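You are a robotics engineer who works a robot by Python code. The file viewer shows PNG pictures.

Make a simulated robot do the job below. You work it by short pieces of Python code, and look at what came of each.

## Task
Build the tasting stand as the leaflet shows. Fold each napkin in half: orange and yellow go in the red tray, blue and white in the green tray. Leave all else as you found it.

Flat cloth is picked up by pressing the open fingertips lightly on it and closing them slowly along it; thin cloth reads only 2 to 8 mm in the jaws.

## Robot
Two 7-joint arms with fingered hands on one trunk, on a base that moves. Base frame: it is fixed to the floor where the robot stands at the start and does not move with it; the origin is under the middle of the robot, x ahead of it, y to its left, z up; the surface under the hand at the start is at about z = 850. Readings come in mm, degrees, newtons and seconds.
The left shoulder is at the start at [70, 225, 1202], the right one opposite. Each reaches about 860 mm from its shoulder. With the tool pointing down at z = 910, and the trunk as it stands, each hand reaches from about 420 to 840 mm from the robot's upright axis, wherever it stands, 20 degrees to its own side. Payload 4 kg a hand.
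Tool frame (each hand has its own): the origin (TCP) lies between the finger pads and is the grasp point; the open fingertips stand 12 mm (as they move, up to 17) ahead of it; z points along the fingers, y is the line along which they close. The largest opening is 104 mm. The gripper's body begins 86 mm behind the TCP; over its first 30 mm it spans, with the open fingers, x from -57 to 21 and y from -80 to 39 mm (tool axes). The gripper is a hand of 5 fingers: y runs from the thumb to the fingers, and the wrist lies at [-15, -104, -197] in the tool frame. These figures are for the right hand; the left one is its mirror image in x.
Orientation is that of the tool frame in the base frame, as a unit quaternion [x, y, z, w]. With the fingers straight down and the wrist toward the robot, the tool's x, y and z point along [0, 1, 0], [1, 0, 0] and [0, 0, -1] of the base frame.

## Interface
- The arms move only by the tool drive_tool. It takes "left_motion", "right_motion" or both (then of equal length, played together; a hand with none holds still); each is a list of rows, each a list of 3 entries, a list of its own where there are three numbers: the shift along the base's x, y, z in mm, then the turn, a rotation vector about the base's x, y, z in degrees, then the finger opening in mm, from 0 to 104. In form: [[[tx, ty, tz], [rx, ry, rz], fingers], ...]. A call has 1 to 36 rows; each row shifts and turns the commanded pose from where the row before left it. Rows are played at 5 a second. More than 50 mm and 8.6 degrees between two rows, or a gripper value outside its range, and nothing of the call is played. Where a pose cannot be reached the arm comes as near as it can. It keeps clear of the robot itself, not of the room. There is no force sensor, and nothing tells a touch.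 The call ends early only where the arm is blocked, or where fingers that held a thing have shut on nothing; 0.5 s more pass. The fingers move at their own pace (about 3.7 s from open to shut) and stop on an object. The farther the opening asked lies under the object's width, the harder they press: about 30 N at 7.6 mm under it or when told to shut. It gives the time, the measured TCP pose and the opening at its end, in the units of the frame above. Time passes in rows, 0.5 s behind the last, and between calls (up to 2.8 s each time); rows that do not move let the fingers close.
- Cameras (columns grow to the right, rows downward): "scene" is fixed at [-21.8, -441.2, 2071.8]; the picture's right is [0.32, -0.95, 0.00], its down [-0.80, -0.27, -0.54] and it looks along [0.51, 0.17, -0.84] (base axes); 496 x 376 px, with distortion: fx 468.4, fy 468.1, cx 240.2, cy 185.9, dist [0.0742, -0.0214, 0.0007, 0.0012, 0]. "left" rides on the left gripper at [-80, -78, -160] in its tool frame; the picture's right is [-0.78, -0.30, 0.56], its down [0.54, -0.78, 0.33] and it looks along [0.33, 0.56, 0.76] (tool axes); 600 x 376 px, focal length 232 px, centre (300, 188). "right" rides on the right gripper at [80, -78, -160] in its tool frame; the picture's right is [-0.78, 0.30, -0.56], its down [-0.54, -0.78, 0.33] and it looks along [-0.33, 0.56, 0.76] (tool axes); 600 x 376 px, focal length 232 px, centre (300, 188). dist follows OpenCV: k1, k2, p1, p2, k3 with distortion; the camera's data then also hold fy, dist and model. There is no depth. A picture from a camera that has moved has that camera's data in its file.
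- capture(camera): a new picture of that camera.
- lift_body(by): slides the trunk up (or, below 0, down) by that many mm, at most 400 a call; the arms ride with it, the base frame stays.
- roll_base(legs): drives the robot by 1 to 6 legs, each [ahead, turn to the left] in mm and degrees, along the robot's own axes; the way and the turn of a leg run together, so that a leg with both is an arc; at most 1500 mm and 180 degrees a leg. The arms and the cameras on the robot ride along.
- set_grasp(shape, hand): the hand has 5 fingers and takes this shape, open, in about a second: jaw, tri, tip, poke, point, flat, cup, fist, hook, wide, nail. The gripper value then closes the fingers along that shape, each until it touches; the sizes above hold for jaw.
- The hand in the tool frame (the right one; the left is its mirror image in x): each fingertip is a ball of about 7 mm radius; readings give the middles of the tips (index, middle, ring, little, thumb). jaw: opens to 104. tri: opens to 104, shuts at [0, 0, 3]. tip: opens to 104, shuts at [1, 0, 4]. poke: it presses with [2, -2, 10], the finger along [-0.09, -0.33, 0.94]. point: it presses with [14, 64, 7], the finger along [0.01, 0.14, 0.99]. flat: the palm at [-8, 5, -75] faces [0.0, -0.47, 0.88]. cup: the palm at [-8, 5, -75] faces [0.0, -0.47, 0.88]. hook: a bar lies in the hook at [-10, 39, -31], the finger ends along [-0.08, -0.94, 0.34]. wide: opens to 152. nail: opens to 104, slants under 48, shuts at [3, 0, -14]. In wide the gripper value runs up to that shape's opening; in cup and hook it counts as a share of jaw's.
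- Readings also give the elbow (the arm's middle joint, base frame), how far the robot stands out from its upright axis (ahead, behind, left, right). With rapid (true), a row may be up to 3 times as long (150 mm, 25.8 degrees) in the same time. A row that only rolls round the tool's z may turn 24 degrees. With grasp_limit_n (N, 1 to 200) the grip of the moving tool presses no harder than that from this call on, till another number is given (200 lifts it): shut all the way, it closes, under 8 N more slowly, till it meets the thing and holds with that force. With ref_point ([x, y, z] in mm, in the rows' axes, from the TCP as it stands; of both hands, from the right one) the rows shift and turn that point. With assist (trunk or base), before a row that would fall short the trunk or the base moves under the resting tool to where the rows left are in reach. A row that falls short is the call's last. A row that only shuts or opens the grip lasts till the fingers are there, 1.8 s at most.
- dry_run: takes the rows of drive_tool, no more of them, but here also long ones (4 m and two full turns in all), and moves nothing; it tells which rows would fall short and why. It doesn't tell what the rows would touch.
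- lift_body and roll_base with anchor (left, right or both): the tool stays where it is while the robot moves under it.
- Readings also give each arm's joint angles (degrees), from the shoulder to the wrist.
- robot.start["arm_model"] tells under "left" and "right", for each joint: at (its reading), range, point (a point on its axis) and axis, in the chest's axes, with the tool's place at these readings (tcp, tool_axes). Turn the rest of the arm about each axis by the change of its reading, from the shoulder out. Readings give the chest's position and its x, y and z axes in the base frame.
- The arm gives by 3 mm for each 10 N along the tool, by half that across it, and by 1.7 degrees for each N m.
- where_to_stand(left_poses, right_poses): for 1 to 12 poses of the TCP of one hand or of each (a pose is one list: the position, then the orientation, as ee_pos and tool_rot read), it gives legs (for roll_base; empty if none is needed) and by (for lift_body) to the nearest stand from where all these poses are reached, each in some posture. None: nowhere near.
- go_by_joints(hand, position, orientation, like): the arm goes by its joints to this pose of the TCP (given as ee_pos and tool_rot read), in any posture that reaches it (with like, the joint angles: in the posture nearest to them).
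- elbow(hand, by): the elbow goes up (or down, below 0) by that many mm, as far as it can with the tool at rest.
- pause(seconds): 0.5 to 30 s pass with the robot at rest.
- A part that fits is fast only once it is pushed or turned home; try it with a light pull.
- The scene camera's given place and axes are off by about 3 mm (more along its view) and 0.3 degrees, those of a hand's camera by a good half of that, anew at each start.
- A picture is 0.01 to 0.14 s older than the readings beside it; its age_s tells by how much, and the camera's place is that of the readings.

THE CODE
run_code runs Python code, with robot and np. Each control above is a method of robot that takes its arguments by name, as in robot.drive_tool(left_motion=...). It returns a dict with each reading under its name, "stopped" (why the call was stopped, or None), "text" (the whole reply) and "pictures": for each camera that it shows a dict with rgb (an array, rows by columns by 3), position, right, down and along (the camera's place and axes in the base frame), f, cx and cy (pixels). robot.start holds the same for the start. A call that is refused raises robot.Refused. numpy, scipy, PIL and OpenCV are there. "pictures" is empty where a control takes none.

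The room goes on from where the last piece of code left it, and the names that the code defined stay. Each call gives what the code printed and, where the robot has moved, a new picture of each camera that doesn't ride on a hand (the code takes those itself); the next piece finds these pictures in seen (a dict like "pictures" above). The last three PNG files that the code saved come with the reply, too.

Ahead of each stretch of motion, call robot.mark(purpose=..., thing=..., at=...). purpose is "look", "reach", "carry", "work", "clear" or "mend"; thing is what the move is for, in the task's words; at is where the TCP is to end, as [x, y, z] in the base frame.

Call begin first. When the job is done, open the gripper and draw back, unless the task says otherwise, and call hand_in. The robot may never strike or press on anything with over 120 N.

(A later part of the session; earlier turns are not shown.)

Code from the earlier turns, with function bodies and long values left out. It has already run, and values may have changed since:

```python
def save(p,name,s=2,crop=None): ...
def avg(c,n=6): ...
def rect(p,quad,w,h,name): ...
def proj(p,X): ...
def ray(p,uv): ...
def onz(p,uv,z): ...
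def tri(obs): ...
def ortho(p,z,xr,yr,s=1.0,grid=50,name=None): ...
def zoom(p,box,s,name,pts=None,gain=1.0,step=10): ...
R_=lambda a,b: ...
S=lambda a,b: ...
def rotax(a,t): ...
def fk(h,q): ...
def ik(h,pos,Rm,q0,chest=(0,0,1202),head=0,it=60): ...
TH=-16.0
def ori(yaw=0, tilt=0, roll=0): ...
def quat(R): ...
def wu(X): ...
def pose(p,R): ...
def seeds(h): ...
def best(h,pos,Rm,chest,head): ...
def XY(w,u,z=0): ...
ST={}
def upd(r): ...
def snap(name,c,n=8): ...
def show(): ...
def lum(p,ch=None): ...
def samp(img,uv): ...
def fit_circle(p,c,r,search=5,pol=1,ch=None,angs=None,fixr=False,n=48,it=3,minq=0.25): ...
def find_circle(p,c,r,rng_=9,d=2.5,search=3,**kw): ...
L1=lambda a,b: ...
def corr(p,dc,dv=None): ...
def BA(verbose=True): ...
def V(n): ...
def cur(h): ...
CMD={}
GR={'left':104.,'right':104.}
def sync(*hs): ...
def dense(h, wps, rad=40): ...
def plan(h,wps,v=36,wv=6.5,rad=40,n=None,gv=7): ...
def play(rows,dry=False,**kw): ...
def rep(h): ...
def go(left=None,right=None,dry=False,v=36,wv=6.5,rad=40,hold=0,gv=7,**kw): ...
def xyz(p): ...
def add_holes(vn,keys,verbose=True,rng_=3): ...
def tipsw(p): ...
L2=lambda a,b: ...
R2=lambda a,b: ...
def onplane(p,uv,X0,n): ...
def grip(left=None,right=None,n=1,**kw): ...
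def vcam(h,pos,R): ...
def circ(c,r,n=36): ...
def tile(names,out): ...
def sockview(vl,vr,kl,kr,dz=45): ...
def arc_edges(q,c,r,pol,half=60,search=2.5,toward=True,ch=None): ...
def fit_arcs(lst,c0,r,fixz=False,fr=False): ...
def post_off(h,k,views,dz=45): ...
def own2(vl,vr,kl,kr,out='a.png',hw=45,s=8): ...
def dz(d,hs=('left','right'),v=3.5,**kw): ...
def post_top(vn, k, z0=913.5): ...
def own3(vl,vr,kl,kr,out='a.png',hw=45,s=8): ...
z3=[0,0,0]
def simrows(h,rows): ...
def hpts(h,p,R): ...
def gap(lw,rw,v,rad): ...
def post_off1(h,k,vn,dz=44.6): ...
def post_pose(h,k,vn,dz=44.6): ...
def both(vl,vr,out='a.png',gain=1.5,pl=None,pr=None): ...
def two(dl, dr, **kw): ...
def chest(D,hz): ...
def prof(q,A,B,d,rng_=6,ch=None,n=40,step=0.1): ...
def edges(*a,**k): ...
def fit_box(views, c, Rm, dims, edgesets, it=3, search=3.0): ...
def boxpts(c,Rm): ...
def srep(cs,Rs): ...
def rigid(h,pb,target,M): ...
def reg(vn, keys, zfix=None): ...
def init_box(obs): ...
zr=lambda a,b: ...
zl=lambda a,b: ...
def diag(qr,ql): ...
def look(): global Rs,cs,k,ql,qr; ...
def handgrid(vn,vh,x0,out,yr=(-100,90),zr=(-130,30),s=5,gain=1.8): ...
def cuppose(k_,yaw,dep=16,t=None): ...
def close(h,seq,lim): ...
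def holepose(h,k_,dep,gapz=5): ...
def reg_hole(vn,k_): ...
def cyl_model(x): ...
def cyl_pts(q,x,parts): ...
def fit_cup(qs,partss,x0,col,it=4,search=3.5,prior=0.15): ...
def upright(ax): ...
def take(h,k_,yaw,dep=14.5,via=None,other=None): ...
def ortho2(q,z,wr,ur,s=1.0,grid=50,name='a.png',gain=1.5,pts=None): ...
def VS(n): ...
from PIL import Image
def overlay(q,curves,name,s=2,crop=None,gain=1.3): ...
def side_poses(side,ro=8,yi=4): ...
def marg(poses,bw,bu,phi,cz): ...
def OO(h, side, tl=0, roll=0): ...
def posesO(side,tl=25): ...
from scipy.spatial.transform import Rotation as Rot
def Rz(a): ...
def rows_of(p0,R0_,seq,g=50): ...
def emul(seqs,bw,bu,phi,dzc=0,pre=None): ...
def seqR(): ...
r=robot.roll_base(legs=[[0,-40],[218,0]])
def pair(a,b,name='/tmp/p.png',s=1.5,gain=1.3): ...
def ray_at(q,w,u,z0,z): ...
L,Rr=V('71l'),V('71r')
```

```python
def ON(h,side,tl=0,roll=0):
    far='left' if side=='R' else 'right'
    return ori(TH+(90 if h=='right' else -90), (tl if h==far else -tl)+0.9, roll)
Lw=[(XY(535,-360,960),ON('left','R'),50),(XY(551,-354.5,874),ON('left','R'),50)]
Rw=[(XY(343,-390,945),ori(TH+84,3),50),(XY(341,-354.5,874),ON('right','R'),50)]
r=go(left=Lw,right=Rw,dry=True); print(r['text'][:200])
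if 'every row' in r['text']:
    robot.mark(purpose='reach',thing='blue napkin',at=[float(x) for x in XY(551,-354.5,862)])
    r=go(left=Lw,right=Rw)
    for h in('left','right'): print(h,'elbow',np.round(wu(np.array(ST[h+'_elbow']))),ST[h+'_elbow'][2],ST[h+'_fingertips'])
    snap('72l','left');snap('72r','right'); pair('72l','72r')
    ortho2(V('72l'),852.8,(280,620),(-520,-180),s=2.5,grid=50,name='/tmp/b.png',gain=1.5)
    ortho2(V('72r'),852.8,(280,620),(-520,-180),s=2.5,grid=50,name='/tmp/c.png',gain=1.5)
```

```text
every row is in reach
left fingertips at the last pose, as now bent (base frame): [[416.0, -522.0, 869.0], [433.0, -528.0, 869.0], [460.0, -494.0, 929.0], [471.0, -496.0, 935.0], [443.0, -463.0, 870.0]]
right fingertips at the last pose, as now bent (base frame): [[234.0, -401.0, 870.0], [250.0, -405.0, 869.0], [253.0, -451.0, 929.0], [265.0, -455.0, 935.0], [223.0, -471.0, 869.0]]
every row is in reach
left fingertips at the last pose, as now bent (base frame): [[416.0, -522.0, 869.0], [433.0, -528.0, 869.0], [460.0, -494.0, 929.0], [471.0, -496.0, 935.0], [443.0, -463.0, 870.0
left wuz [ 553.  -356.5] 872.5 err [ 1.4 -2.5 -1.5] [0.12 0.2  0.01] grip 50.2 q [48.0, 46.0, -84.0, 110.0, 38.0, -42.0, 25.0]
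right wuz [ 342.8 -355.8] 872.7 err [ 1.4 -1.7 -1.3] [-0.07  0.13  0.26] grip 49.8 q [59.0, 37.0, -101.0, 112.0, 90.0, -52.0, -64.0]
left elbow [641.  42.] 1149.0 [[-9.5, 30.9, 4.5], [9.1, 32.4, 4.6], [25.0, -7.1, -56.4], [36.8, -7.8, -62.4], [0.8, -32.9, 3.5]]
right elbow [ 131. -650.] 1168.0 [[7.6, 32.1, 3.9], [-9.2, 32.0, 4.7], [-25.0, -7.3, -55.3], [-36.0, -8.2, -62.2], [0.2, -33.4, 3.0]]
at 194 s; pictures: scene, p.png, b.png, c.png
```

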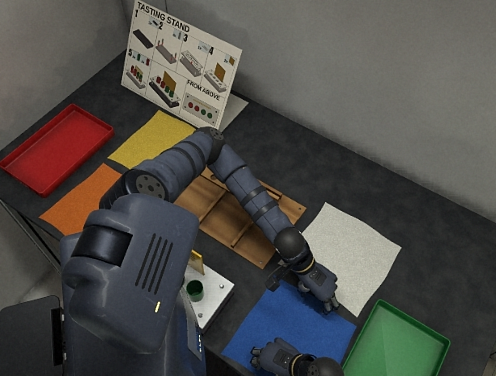

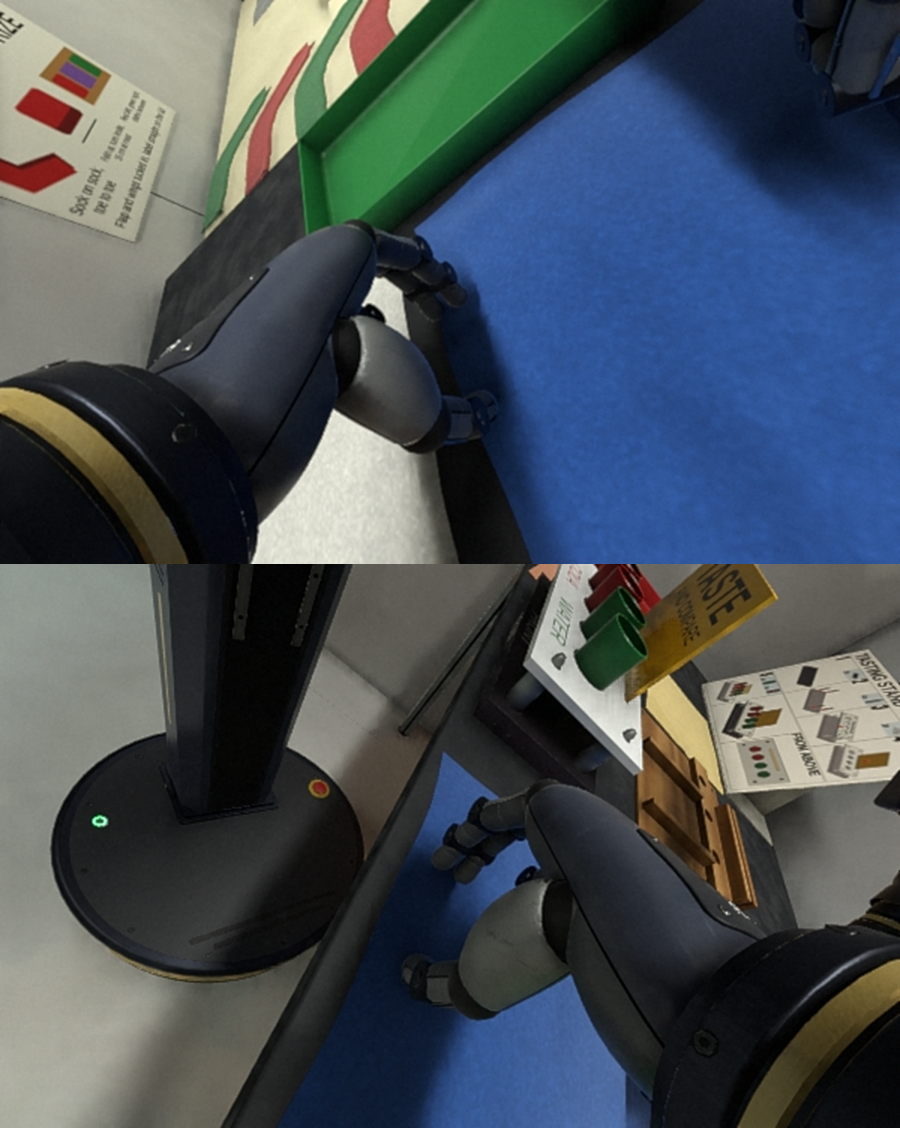

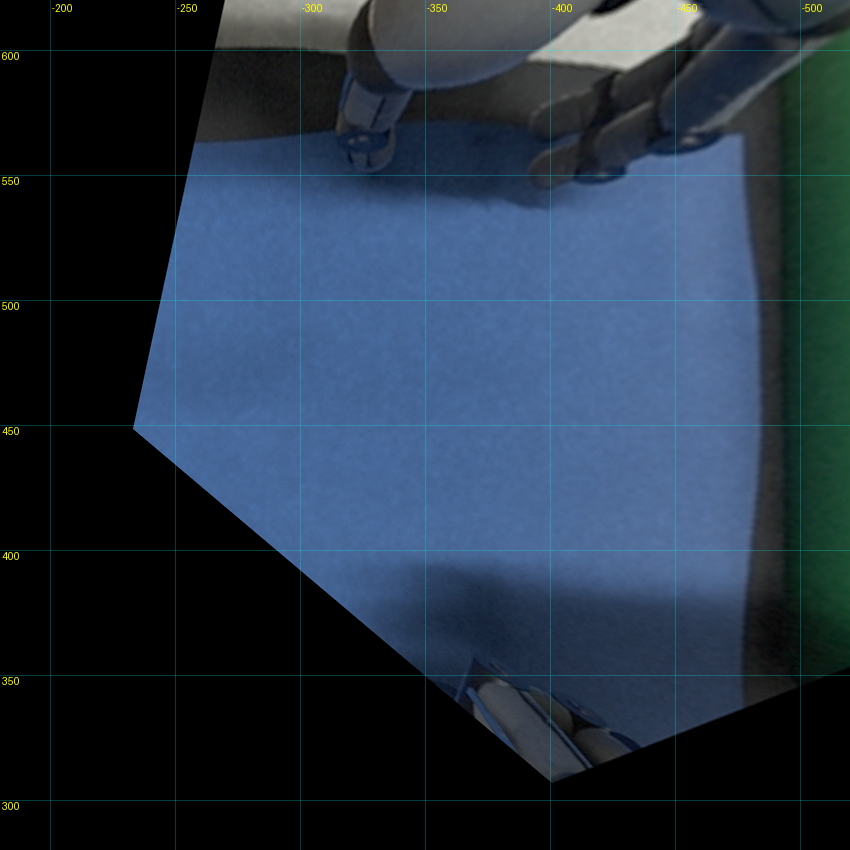

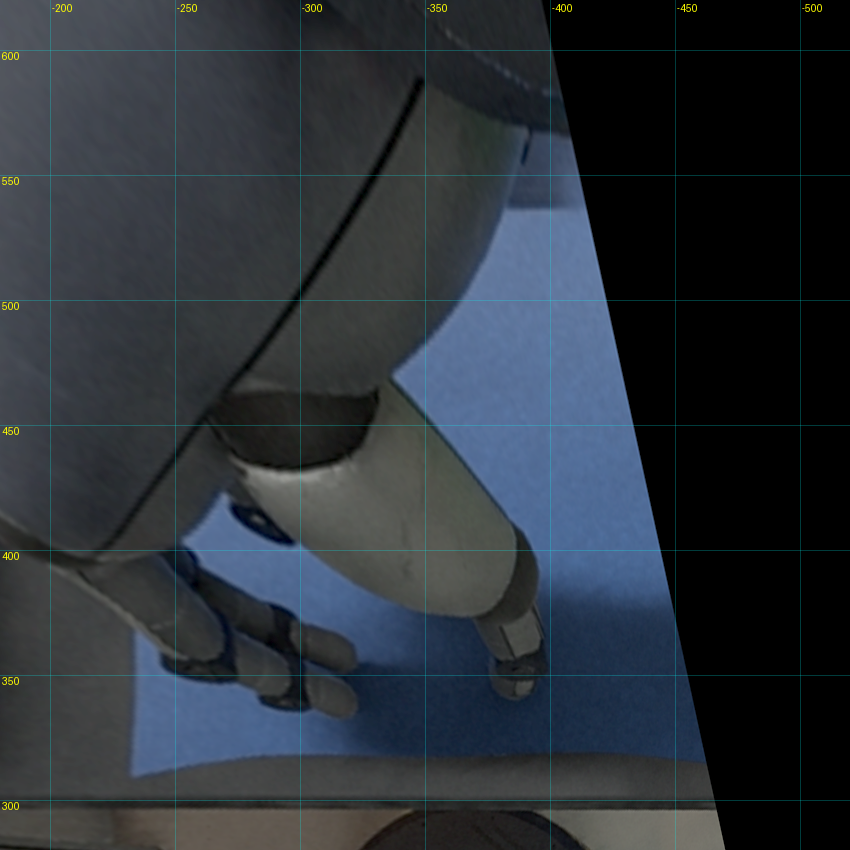

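```python
sync()
def tipz(h):
    p,R=cur(h)[:2]; t=np.array(ST[h+'_fingertips'])[[0,1,4]]
    return np.round((p+t@R.T)[:,2],1)
print(tipz('left'),tipz('right'))
robot.mark(purpose='reach',thing='blue napkin',at=[float(x) for x in XY(550,-354,861.5)])
r=go(left=[(XY(550,-354,861.5),ON('left','R'),50)],right=[(XY(341,-355.2,861.5),ON('right','R'),50)],v=4)
for h in('left','right'): print(h,tipz(h),ST[h+'_fingertips'])
snap('73l','left');snap('73r','right'); both('73l','73r','/tmp/a.png')
```

```text
[868.5 868.3 868.5] [869.3 868.4 869.2]
left wuz [ 549.7 -353.8] 862.6 err [-0.2  0.3  1.1] [0.1  0.09 0.01] grip 50.2 q [46.0, 46.0, -85.0, 110.0, 36.0, -41.0, 26.0]
right wuz [ 341.  -354.9] 862.9 err [0.1 0.2 1.4] [-0.2   0.04 -0.33] grip 50.0 q [58.0, 37.0, -102.0, 111.0, 89.0, -51.0, -65.0]
left [858.6 858.4 858.6] [[-9.5, 30.9, 4.5], [9.1, 32.4, 4.6], [25.0, -7.1, -56.4], [36.8, -7.8, -62.4], [0.8, -32.9, 3.5]]
right [859.4 858.6 859.5] [[7.6, 32.1, 3.9], [-9.2, 32.0, 4.7], [-25.0, -7.3, -55.3], [-36.0, -8.2, -62.2], [0.2, -33.4, 3.0]]
at 196 s; pictures: scene, a.png
```

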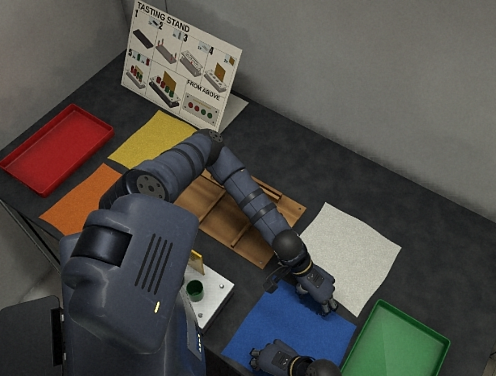

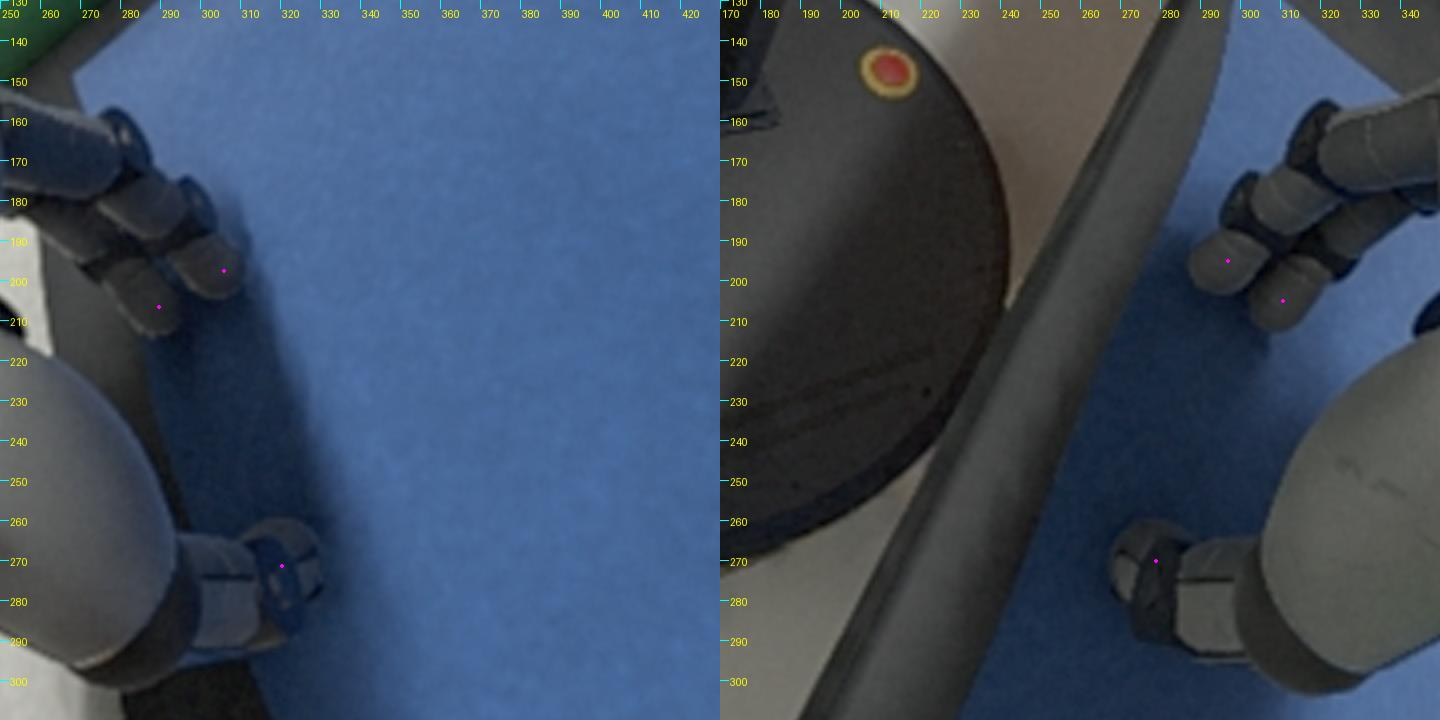

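```python
robot.mark(purpose='work',thing='blue napkin',at=[float(x) for x in XY(550,-354,860.8)])
rows=[[[0,0,-0.7],z3,50]]+[[z3,z3,float(g)] for g in np.arange(46.5,21,-3.5)]
r=play({'left':rows,'right':rows},grasp_limit_n=12)
for h in('left','right'): print(h,tipz(h),ST[h+'_fingertips'])
snap('74l','left');snap('74r','right'); both('74l','74r','/tmp/a.png'); pair('74l','74r')
```

```text
STOPPED: stopped in row 4 (right hand): the held thing left the tool; the commanded pose is now the measured one
time_s: 197.9
left_ee_pos: [430.2, -492.0, 862.8]
left_tool_rot: [0.99, -0.139, -0.003, 0.007]
left_gripper_width: 42.2
left_shape: tri
left_fingertips: [[-8.6, 27.2, 3.7], [9.1, 27.7, 3.3], [25.4, -7.0, -55.0], [37.9, -7.9, -62.3], [0.3, -31.2, 2.7]]
left_joint angles: [46.3, 45.7, -84.6, 109.8, 36.2, -40.9, 25.9]
left_elbow: [625.0, -135.0, 1144.0]
right_ee_pos: [230.5, -433.5, 863.7]
right_tool_rot: [0.142, 0.99, 0.007, 0.0]
right_gripper_width: 41.0
right_shape: tri
right_fingertips: [[8.8, 28.0, 4.2], [-8.6, 26.7, 3.8], [-25.0, -7.3, -55.3], [-36.0, -8.2, -62.2], [0.2, -29.7, 2.7]]
right_joint angles: [58.1, 36.9, -101.6, 111.3, 88.7, -50.7, -64.2]
right_elbow: [-53.0, -659.0, 1162.0]
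left joints allow a turn about the tool's z of: [200.0, -120.0]
right joints allow a turn about the tool's z of: [190.0, -200.0]
trunk travel left (down, up): [-807.0, 133.0]
robot x, y, heading: [114.8, -179.0, -55.7]
stands out: [500.0, 270.0, 510.0, 480.0]
chest position: [115.0, -180.2, 1311.5]
chest axes: [[0.5607, -0.828, 0.0], [0.828, 0.5607, 0.0], [0.0, 0.0, 1.0]]
stopped in row 4 (right hand): the held thing left the tool; the commanded pose is now the measured one
left wuz [ 549.1 -354.4] 862.8 err [-0.9 -0.1  2. ] [0.12 0.2  0.01] grip 42.2 q [46.0, 46.0, -85.0, 110.0, 36.0, -41.0, 26.0]
right wuz [ 341.1 -353.2] 863.7 err [0.6 1.9 2.9] [-0.07  0.14 -0.32] grip 41.0 q [58.0, 37.0, -102.0, 111.0, 89.0, -51.0, -64.0]
left [859.5 859.9 859.6] [[-8.6, 27.2, 3.7], [9.1, 27.7, 3.3], [25.4, -7.0, -55.0], [37.9, -7.9, -62.3], [0.3, -31.2, 2.7]]
right [859.9 860.3 860.6] [[8.8, 28.0, 4.2], [-8.6, 26.7, 3.8], [-25.0, -7.3, -55.3], [-36.0, -8.2, -62.2], [0.2, -29.7, 2.7]]
at 198 s; pictures: scene, a.png, p.png
```

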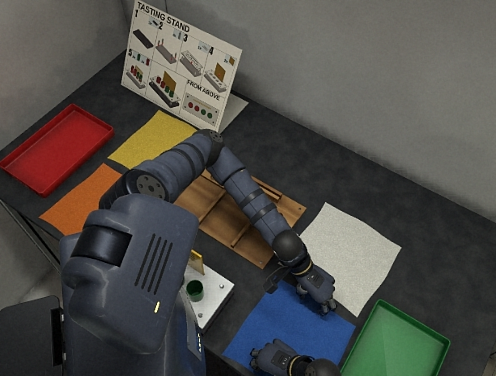

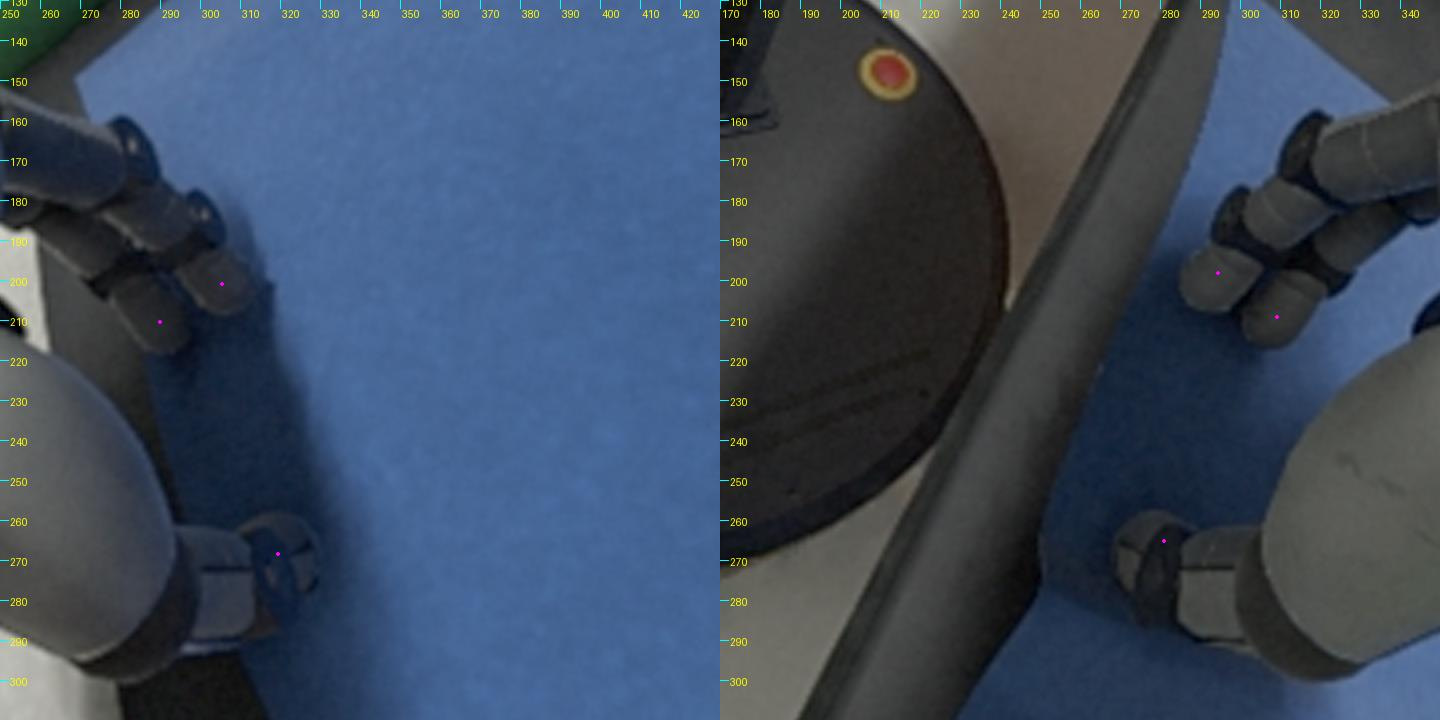

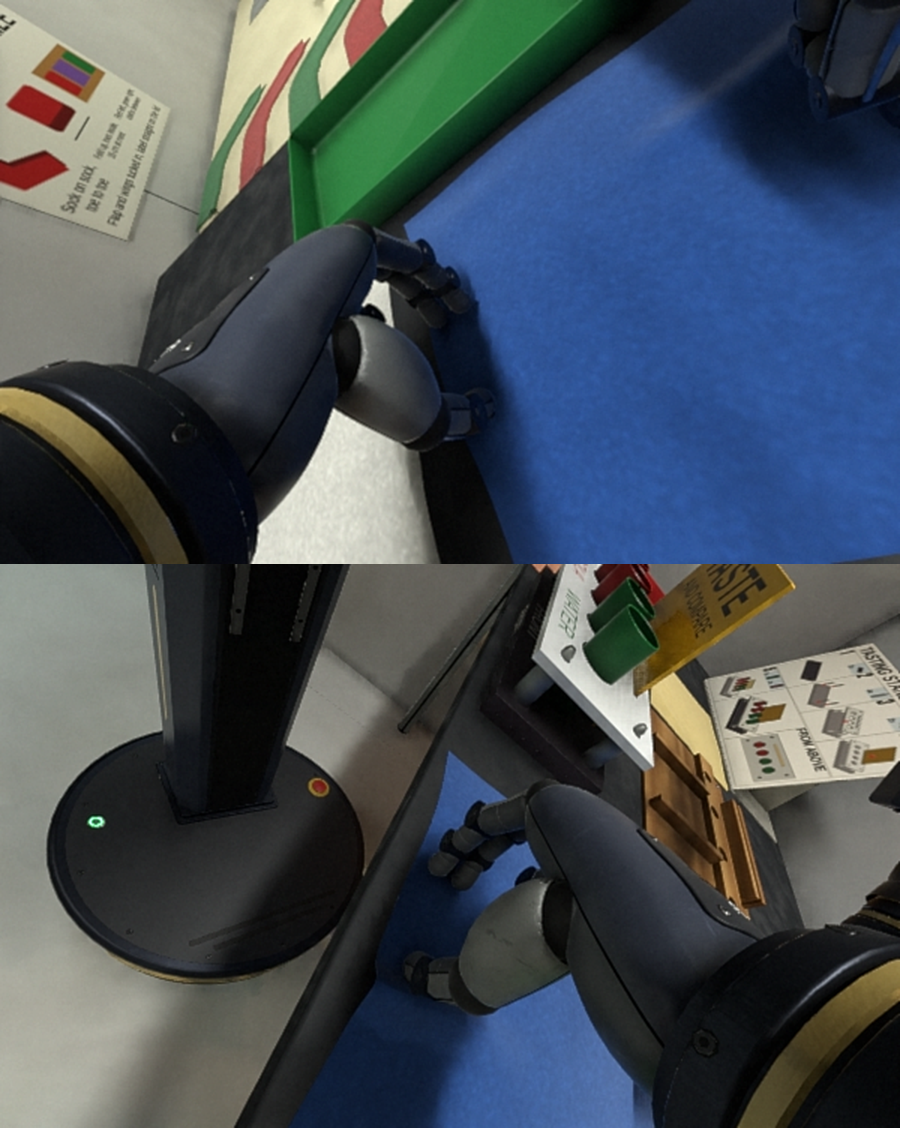

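```python
ortho2(V('73r'),852.8,(290,400),(-500,-210),s=4,grid=25,name='/tmp/t1.png',gain=2.2)
ortho2(V('74r'),852.8,(290,400),(-500,-210),s=4,grid=25,name='/tmp/t2.png',gain=2.2)
def vstack(names,out):
    ims=[Image.open(n) for n in names]; o=Image.new('RGB',(max(i.width for i in ims),sum(i.height for i in ims))); y=0
    for i in ims: o.paste(i,(0,y)); y+=i.height
    o.save(out)
def hstack(names,out):
    ims=[Image.open(n) for n in names]; o=Image.new('RGB',(sum(i.width for i in ims),max(i.height for i in ims))); x=0
    for i in ims: o.paste(i,(x,0)); x+=i.width
    o.save(out)
ortho2(V('73l'),852.8,(320,610),(-500,-230),s=2.5,grid=25,name='/tmp/t3.png',gain=2)
ortho2(V('74l'),852.8,(320,610),(-500,-230),s=2.5,grid=25,name='/tmp/t4.png',gain=2)
import os
vstack(['/tmp/t1.png','/tmp/t2.png'],'/tmp/a.png'); hstack(['/tmp/t3.png','/tmp/t4.png'],'/tmp/b.png')
for t in '1234': os.remove(f'/tmp/t{t}.png')
print(CMD['left'][0],CMD['right'][0],GR)
```

```text
[ 431.118 -491.888  860.8  ] [ 229.884 -435.433  860.8  ] {'left': 22.0, 'right': 22.0}
at 198 s; pictures: a.png, b.png
```

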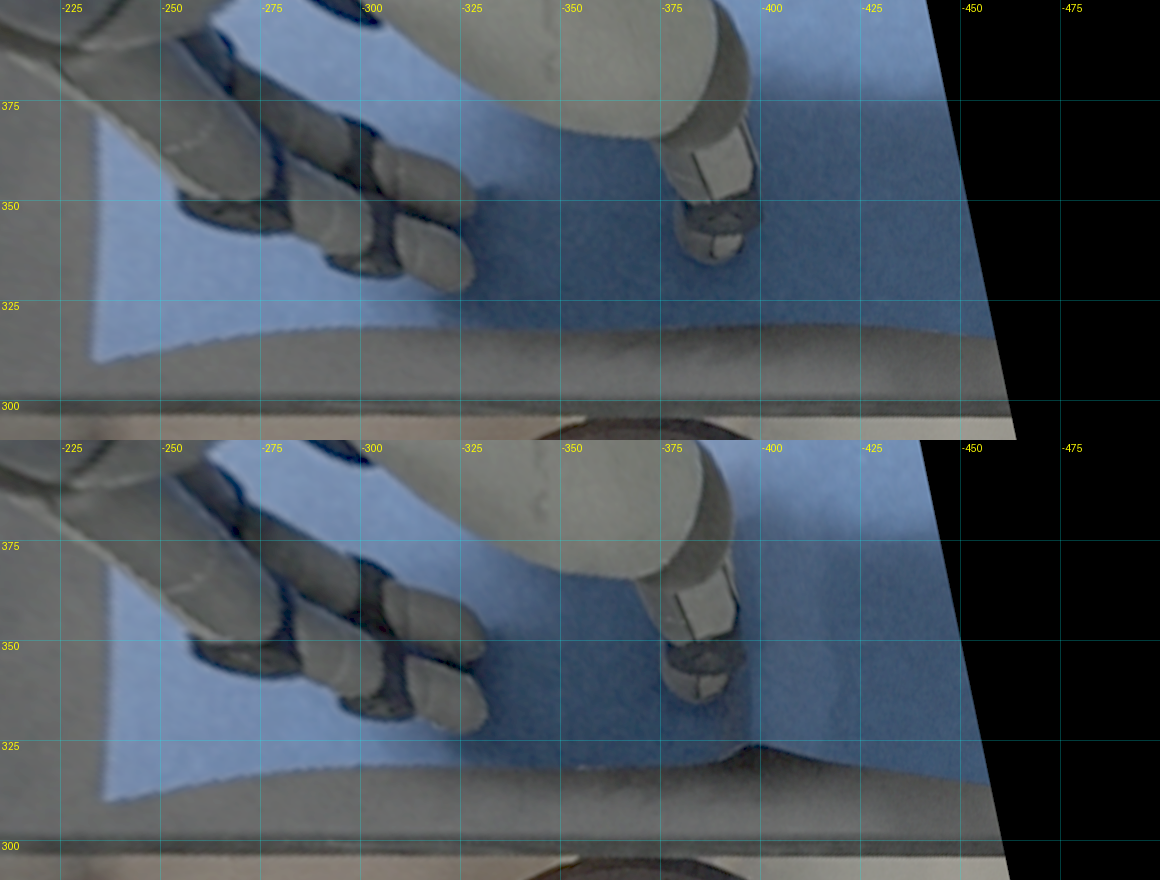

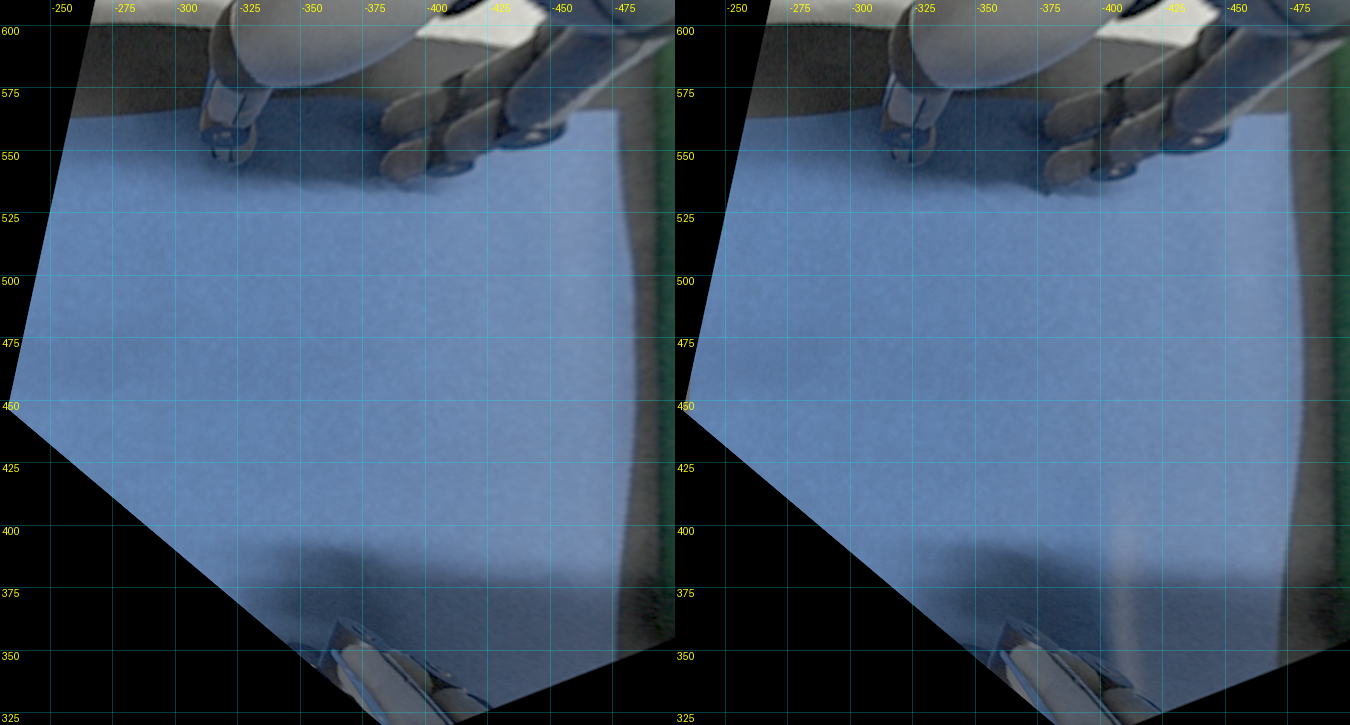

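```python
sync(); GR['left']=42.; GR['right']=41.
robot.mark(purpose='work',thing='blue napkin',at=[float(x) for x in XY(549,-354,861)])
tv=lambda h,a: [float(x) for x in Rot.from_matrix(ori(TH+(90 if h=='right' else -90),a)@ori(TH+(90 if h=='right' else -90),0).T).as_rotvec(degrees=True)]
rl=[[[0,0,-1.9],z3,42.]]+[[z3,z3,float(g)] for g in (38,34,30,26,22)]
rr=[[[0,0,-2.4],tv('right',0.4),41.]]+[[z3,z3,float(g)] for g in (37.5,34,30,26,22)]
r=play({'left':rl,'right':rr})
for h in('left','right'): print(h,tipz(h),ST[h+'_fingertips'])
snap('75l','left');snap('75r','right'); both('75l','75r','/tmp/a.png',gain=2); pair('75l','75r')
```

```text
left wuz [ 549.  -354.9] 862.5 err [-0.3 -0.5  1.6] [-0.11  0.02  0.  ] grip 21.4 q [46.0, 46.0, -84.0, 110.0, 36.0, -41.0, 26.0]
right wuz [ 341.3 -352.7] 861.7 err [0.4 0.4 0.4] [ 0.36 -0.34 -0.  ] grip 15.5 q [58.0, 37.0, -101.0, 111.0, 90.0, -50.0, -66.0]
left [859.1 858.2 859.9] [[-9.3, 17.2, 3.7], [9.2, 18.0, 4.6], [25.4, -7.0, -55.0], [37.9, -7.9, -62.3], [-0.5, -17.4, 2.3]]
right [858.8 859.2 859.6] [[8.6, 13.2, 3.3], [-9.8, 10.1, 2.8], [-24.5, -7.4, -61.9], [-36.4, -8.2, -68.1], [1.9, -7.9, 1.9]]
at 202 s; pictures: scene, a.png, p.png
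```

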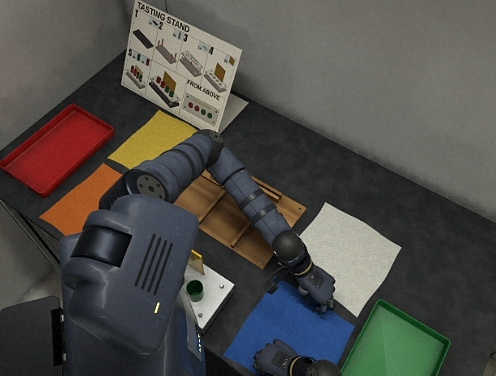

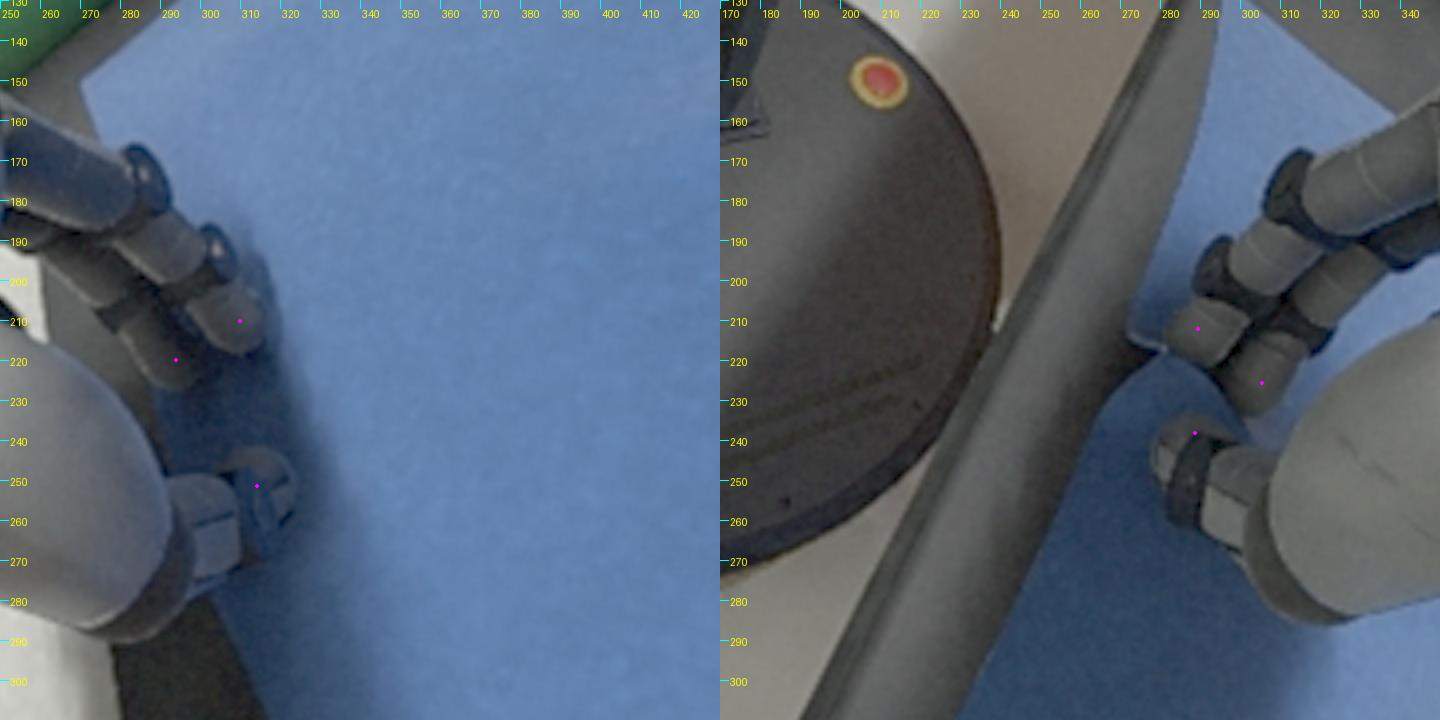

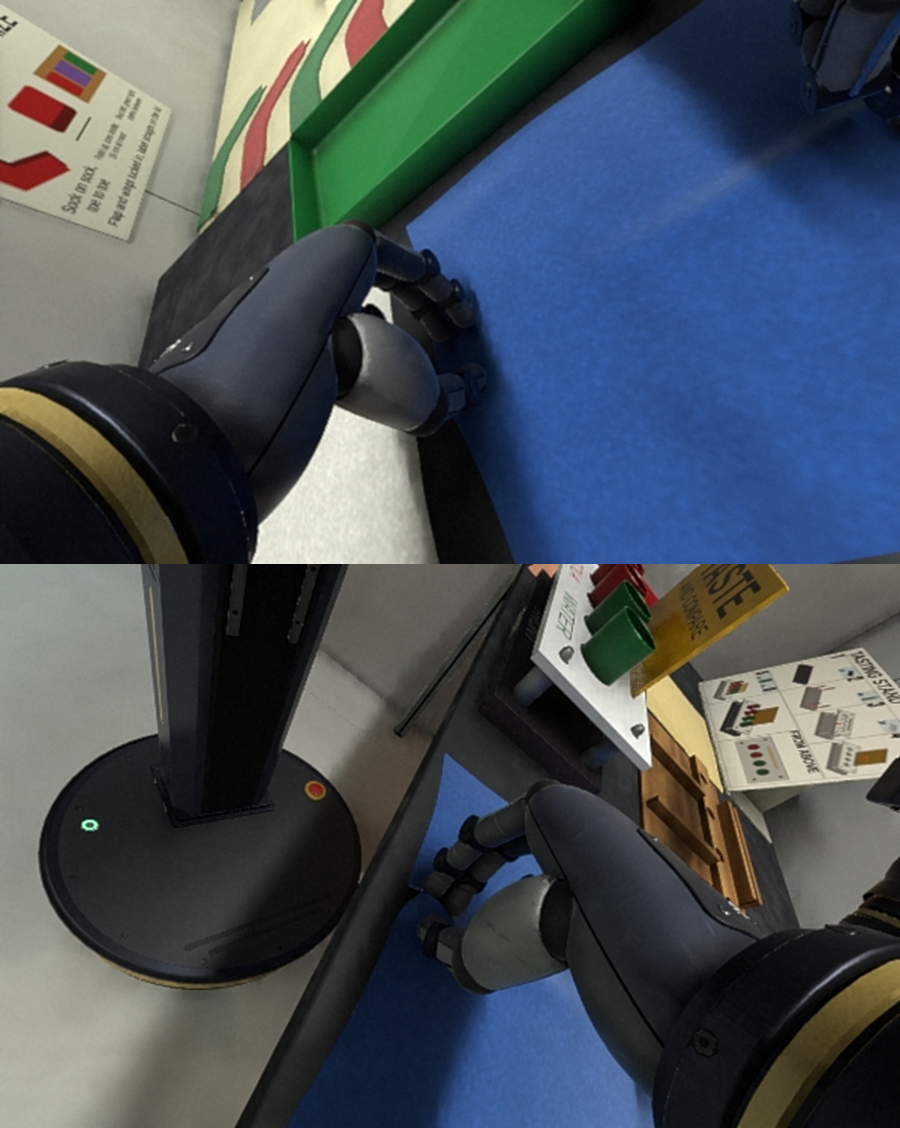

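```python
os.makedirs('/tmp/w',exist_ok=True)
def orth(n,wr,ur,s,gain=2,z=852.8,grid=25):
    ortho2(V(n) if n[-1]!='s' else VS(n),z,wr,ur,s=s,grid=grid,name='/tmp/w/t.jpg',gain=gain); return Image.open('/tmp/w/t.jpg').copy()
def cat(ims,out,ax=1):
    if ax==1:
        o=Image.new('RGB',(sum(i.width for i in ims),max(i.height for i in ims))); x=0
        for i in ims: o.paste(i,(x,0)); x+=i.width
    else:
        o=Image.new('RGB',(max(i.width for i in ims),sum(i.height for i in ims))); y=0
        for i in ims: o.paste(i,(0,y)); y+=i.height
    o.save(out)
cat([orth(n,(290,400),(-500,-210),4) for n in('74r','75r')],'/tmp/a.png',0)
cat([orth(n,(320,610),(-500,-230),2.5) for n in('74l','75l')],'/tmp/b.png',1)
```

```text
at 202 s; pictures: a.png, b.png
```

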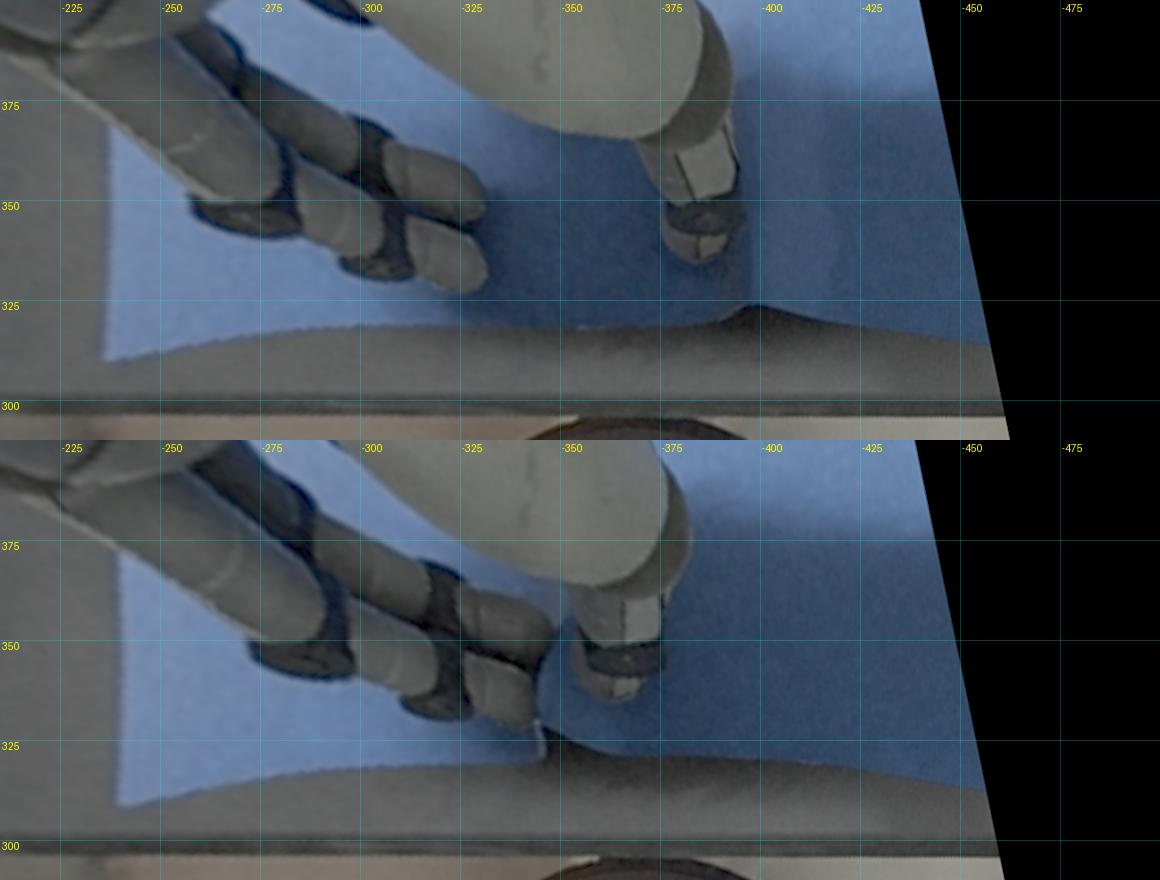

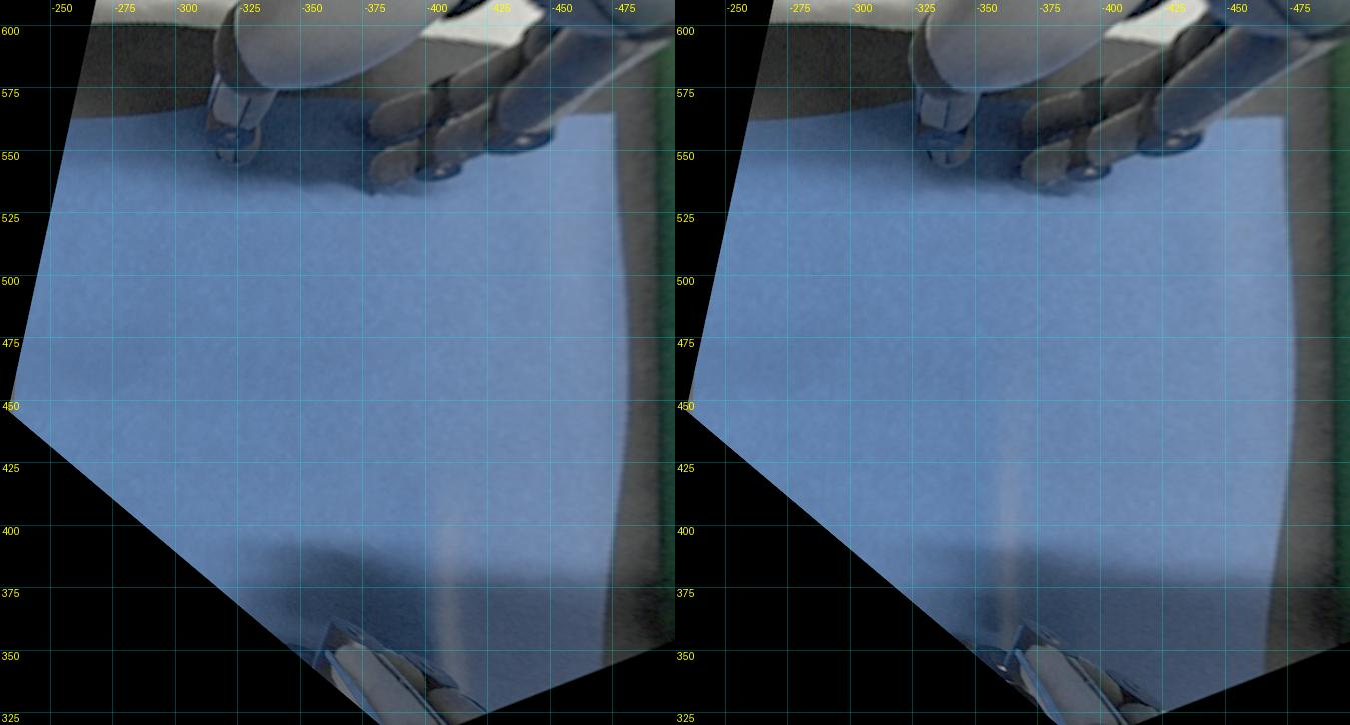

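```python
robot.mark(purpose='work',thing='blue napkin',at=[float(x) for x in XY(549,-354,860.5)])
gl=[22,18.5,18.5,15,15,12,12,8,8,4,4,0,0]
rl=[[[0,0,-0.4],tv('left',2.0),22.]]+[[z3,z3,float(g)] for g in gl[1:]]
rr=[[z3,z3,float(g)] for g in [12,8,4,0]+[0]*9]
r=play({'left':rl,'right':rr})
for h in('left','right'): print(h,tipz(h),ST[h+'_fingertips'])
snap('76l','left');snap('76r','right'); both('76l','76r','/tmp/a.png',gain=2); pair('76l','76r')
```

```text
left wuz [ 549.4 -354.9] 863.3 err [ 0.1 -0.6  2.8] [-0.23 -0.25 -0.1 ] grip 0.0 q [45.0, 46.0, -84.0, 110.0, 34.0, -38.0, 26.0]
right wuz [ 341.3 -352.9] 861.8 err [0.3 0.2 0.5] [ 0.23 -0.44 -0.  ] grip 7.5 q [58.0, 37.0, -101.0, 111.0, 90.0, -50.0, -66.0]
left [859.6 858.7 859.4] [[-10.7, 2.4, 3.8], [7.8, 3.7, 4.8], [24.9, -6.7, -57.1], [35.8, -8.3, -62.7], [0.4, -4.3, 3.7]]
right [858.9 859.3 860.4] [[8.3, 8.0, 3.1], [-9.6, 4.8, 2.7], [-25.0, -4.8, -65.1], [-36.8, -6.1, -70.2], [0.6, -4.7, 1.3]]
at 206 s; pictures: scene, a.png, p.png
```

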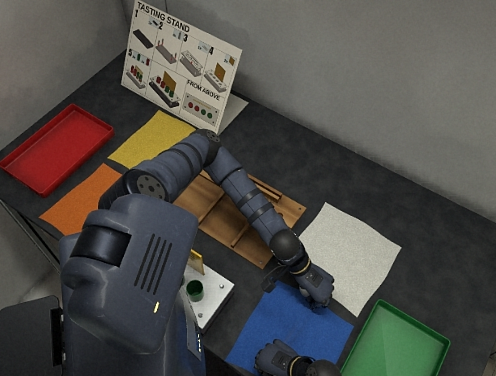

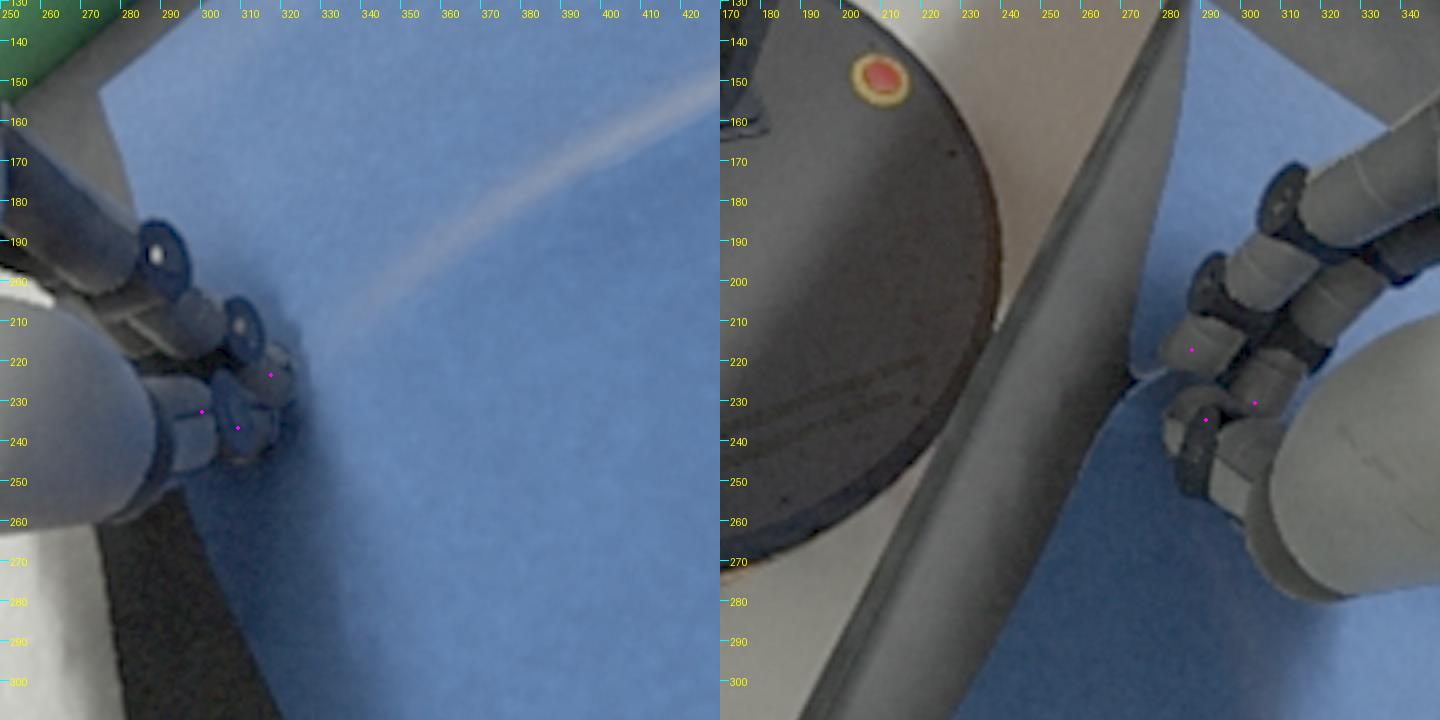

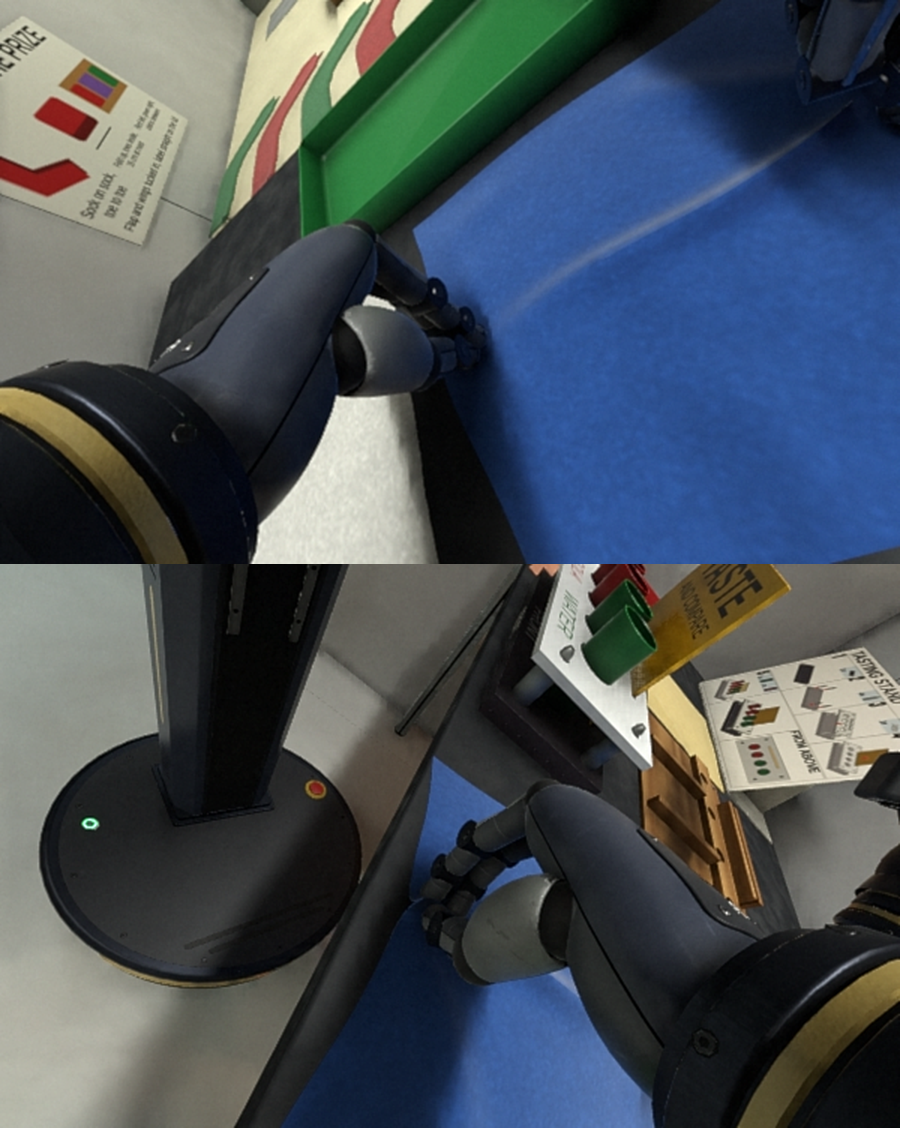

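```python
robot.mark(purpose='mend',thing='blue napkin',at=[float(x) for x in XY(546,-355,872)])
rl=[[[0,0,6],z3,0.],[[0,0,5.5],z3,10.]]+[[list(XY(-0.6,-0.1,0)),tv('left',-0.2),float(g)] for g in (18,26,34,40,40)]+[[z3,z3,40.]]
rr=[[[0,0,0],z3,0.]]+[[[0,0,3],z3,0.]]*5+[[z3,z3,0.]]*2
r=play({'left':rl,'right':rr})
for h in('left','right'): print(h,tipz(h),ST[h+'_fingertips'])
snap('77l','left');snap('77r','right'); both('77l','77r','/tmp/a.png',gain=2); pair('77l','77r')
cat([orth('77l',(320,610),(-500,-230),2.5)],'/tmp/b.png',1)
```

```text
left wuz [ 546.8 -354.8] 871.3 err [ 0.6 -0.1 -0.7] [-0.21 -0.34 -0.11] grip 37.7 q [46.0, 46.0, -84.0, 112.0, 35.0, -41.0, 27.0]
right wuz [ 341.5 -354.3] 875.6 err [ 0.1 -1.2 -0.7] [ 0.13 -0.31 -0.  ] grip 5.8 q [59.0, 38.0, -101.0, 113.0, 90.0, -52.0, -64.0]
left [868.  868.1 867.6] [[-8.5, 27.0, 4.2], [8.6, 26.5, 4.1], [24.6, -6.5, -56.3], [37.4, -7.6, -61.4], [0.0, -28.4, 2.7]]
right [874.6 873.  874.5] [[8.9, 7.3, 1.2], [-9.6, 4.8, 2.7], [-25.0, -4.8, -65.1], [-36.8, -6.1, -70.2], [0.6, -5.6, 1.0]]
at 208 s; pictures: scene, a.png, p.png, b.png
```

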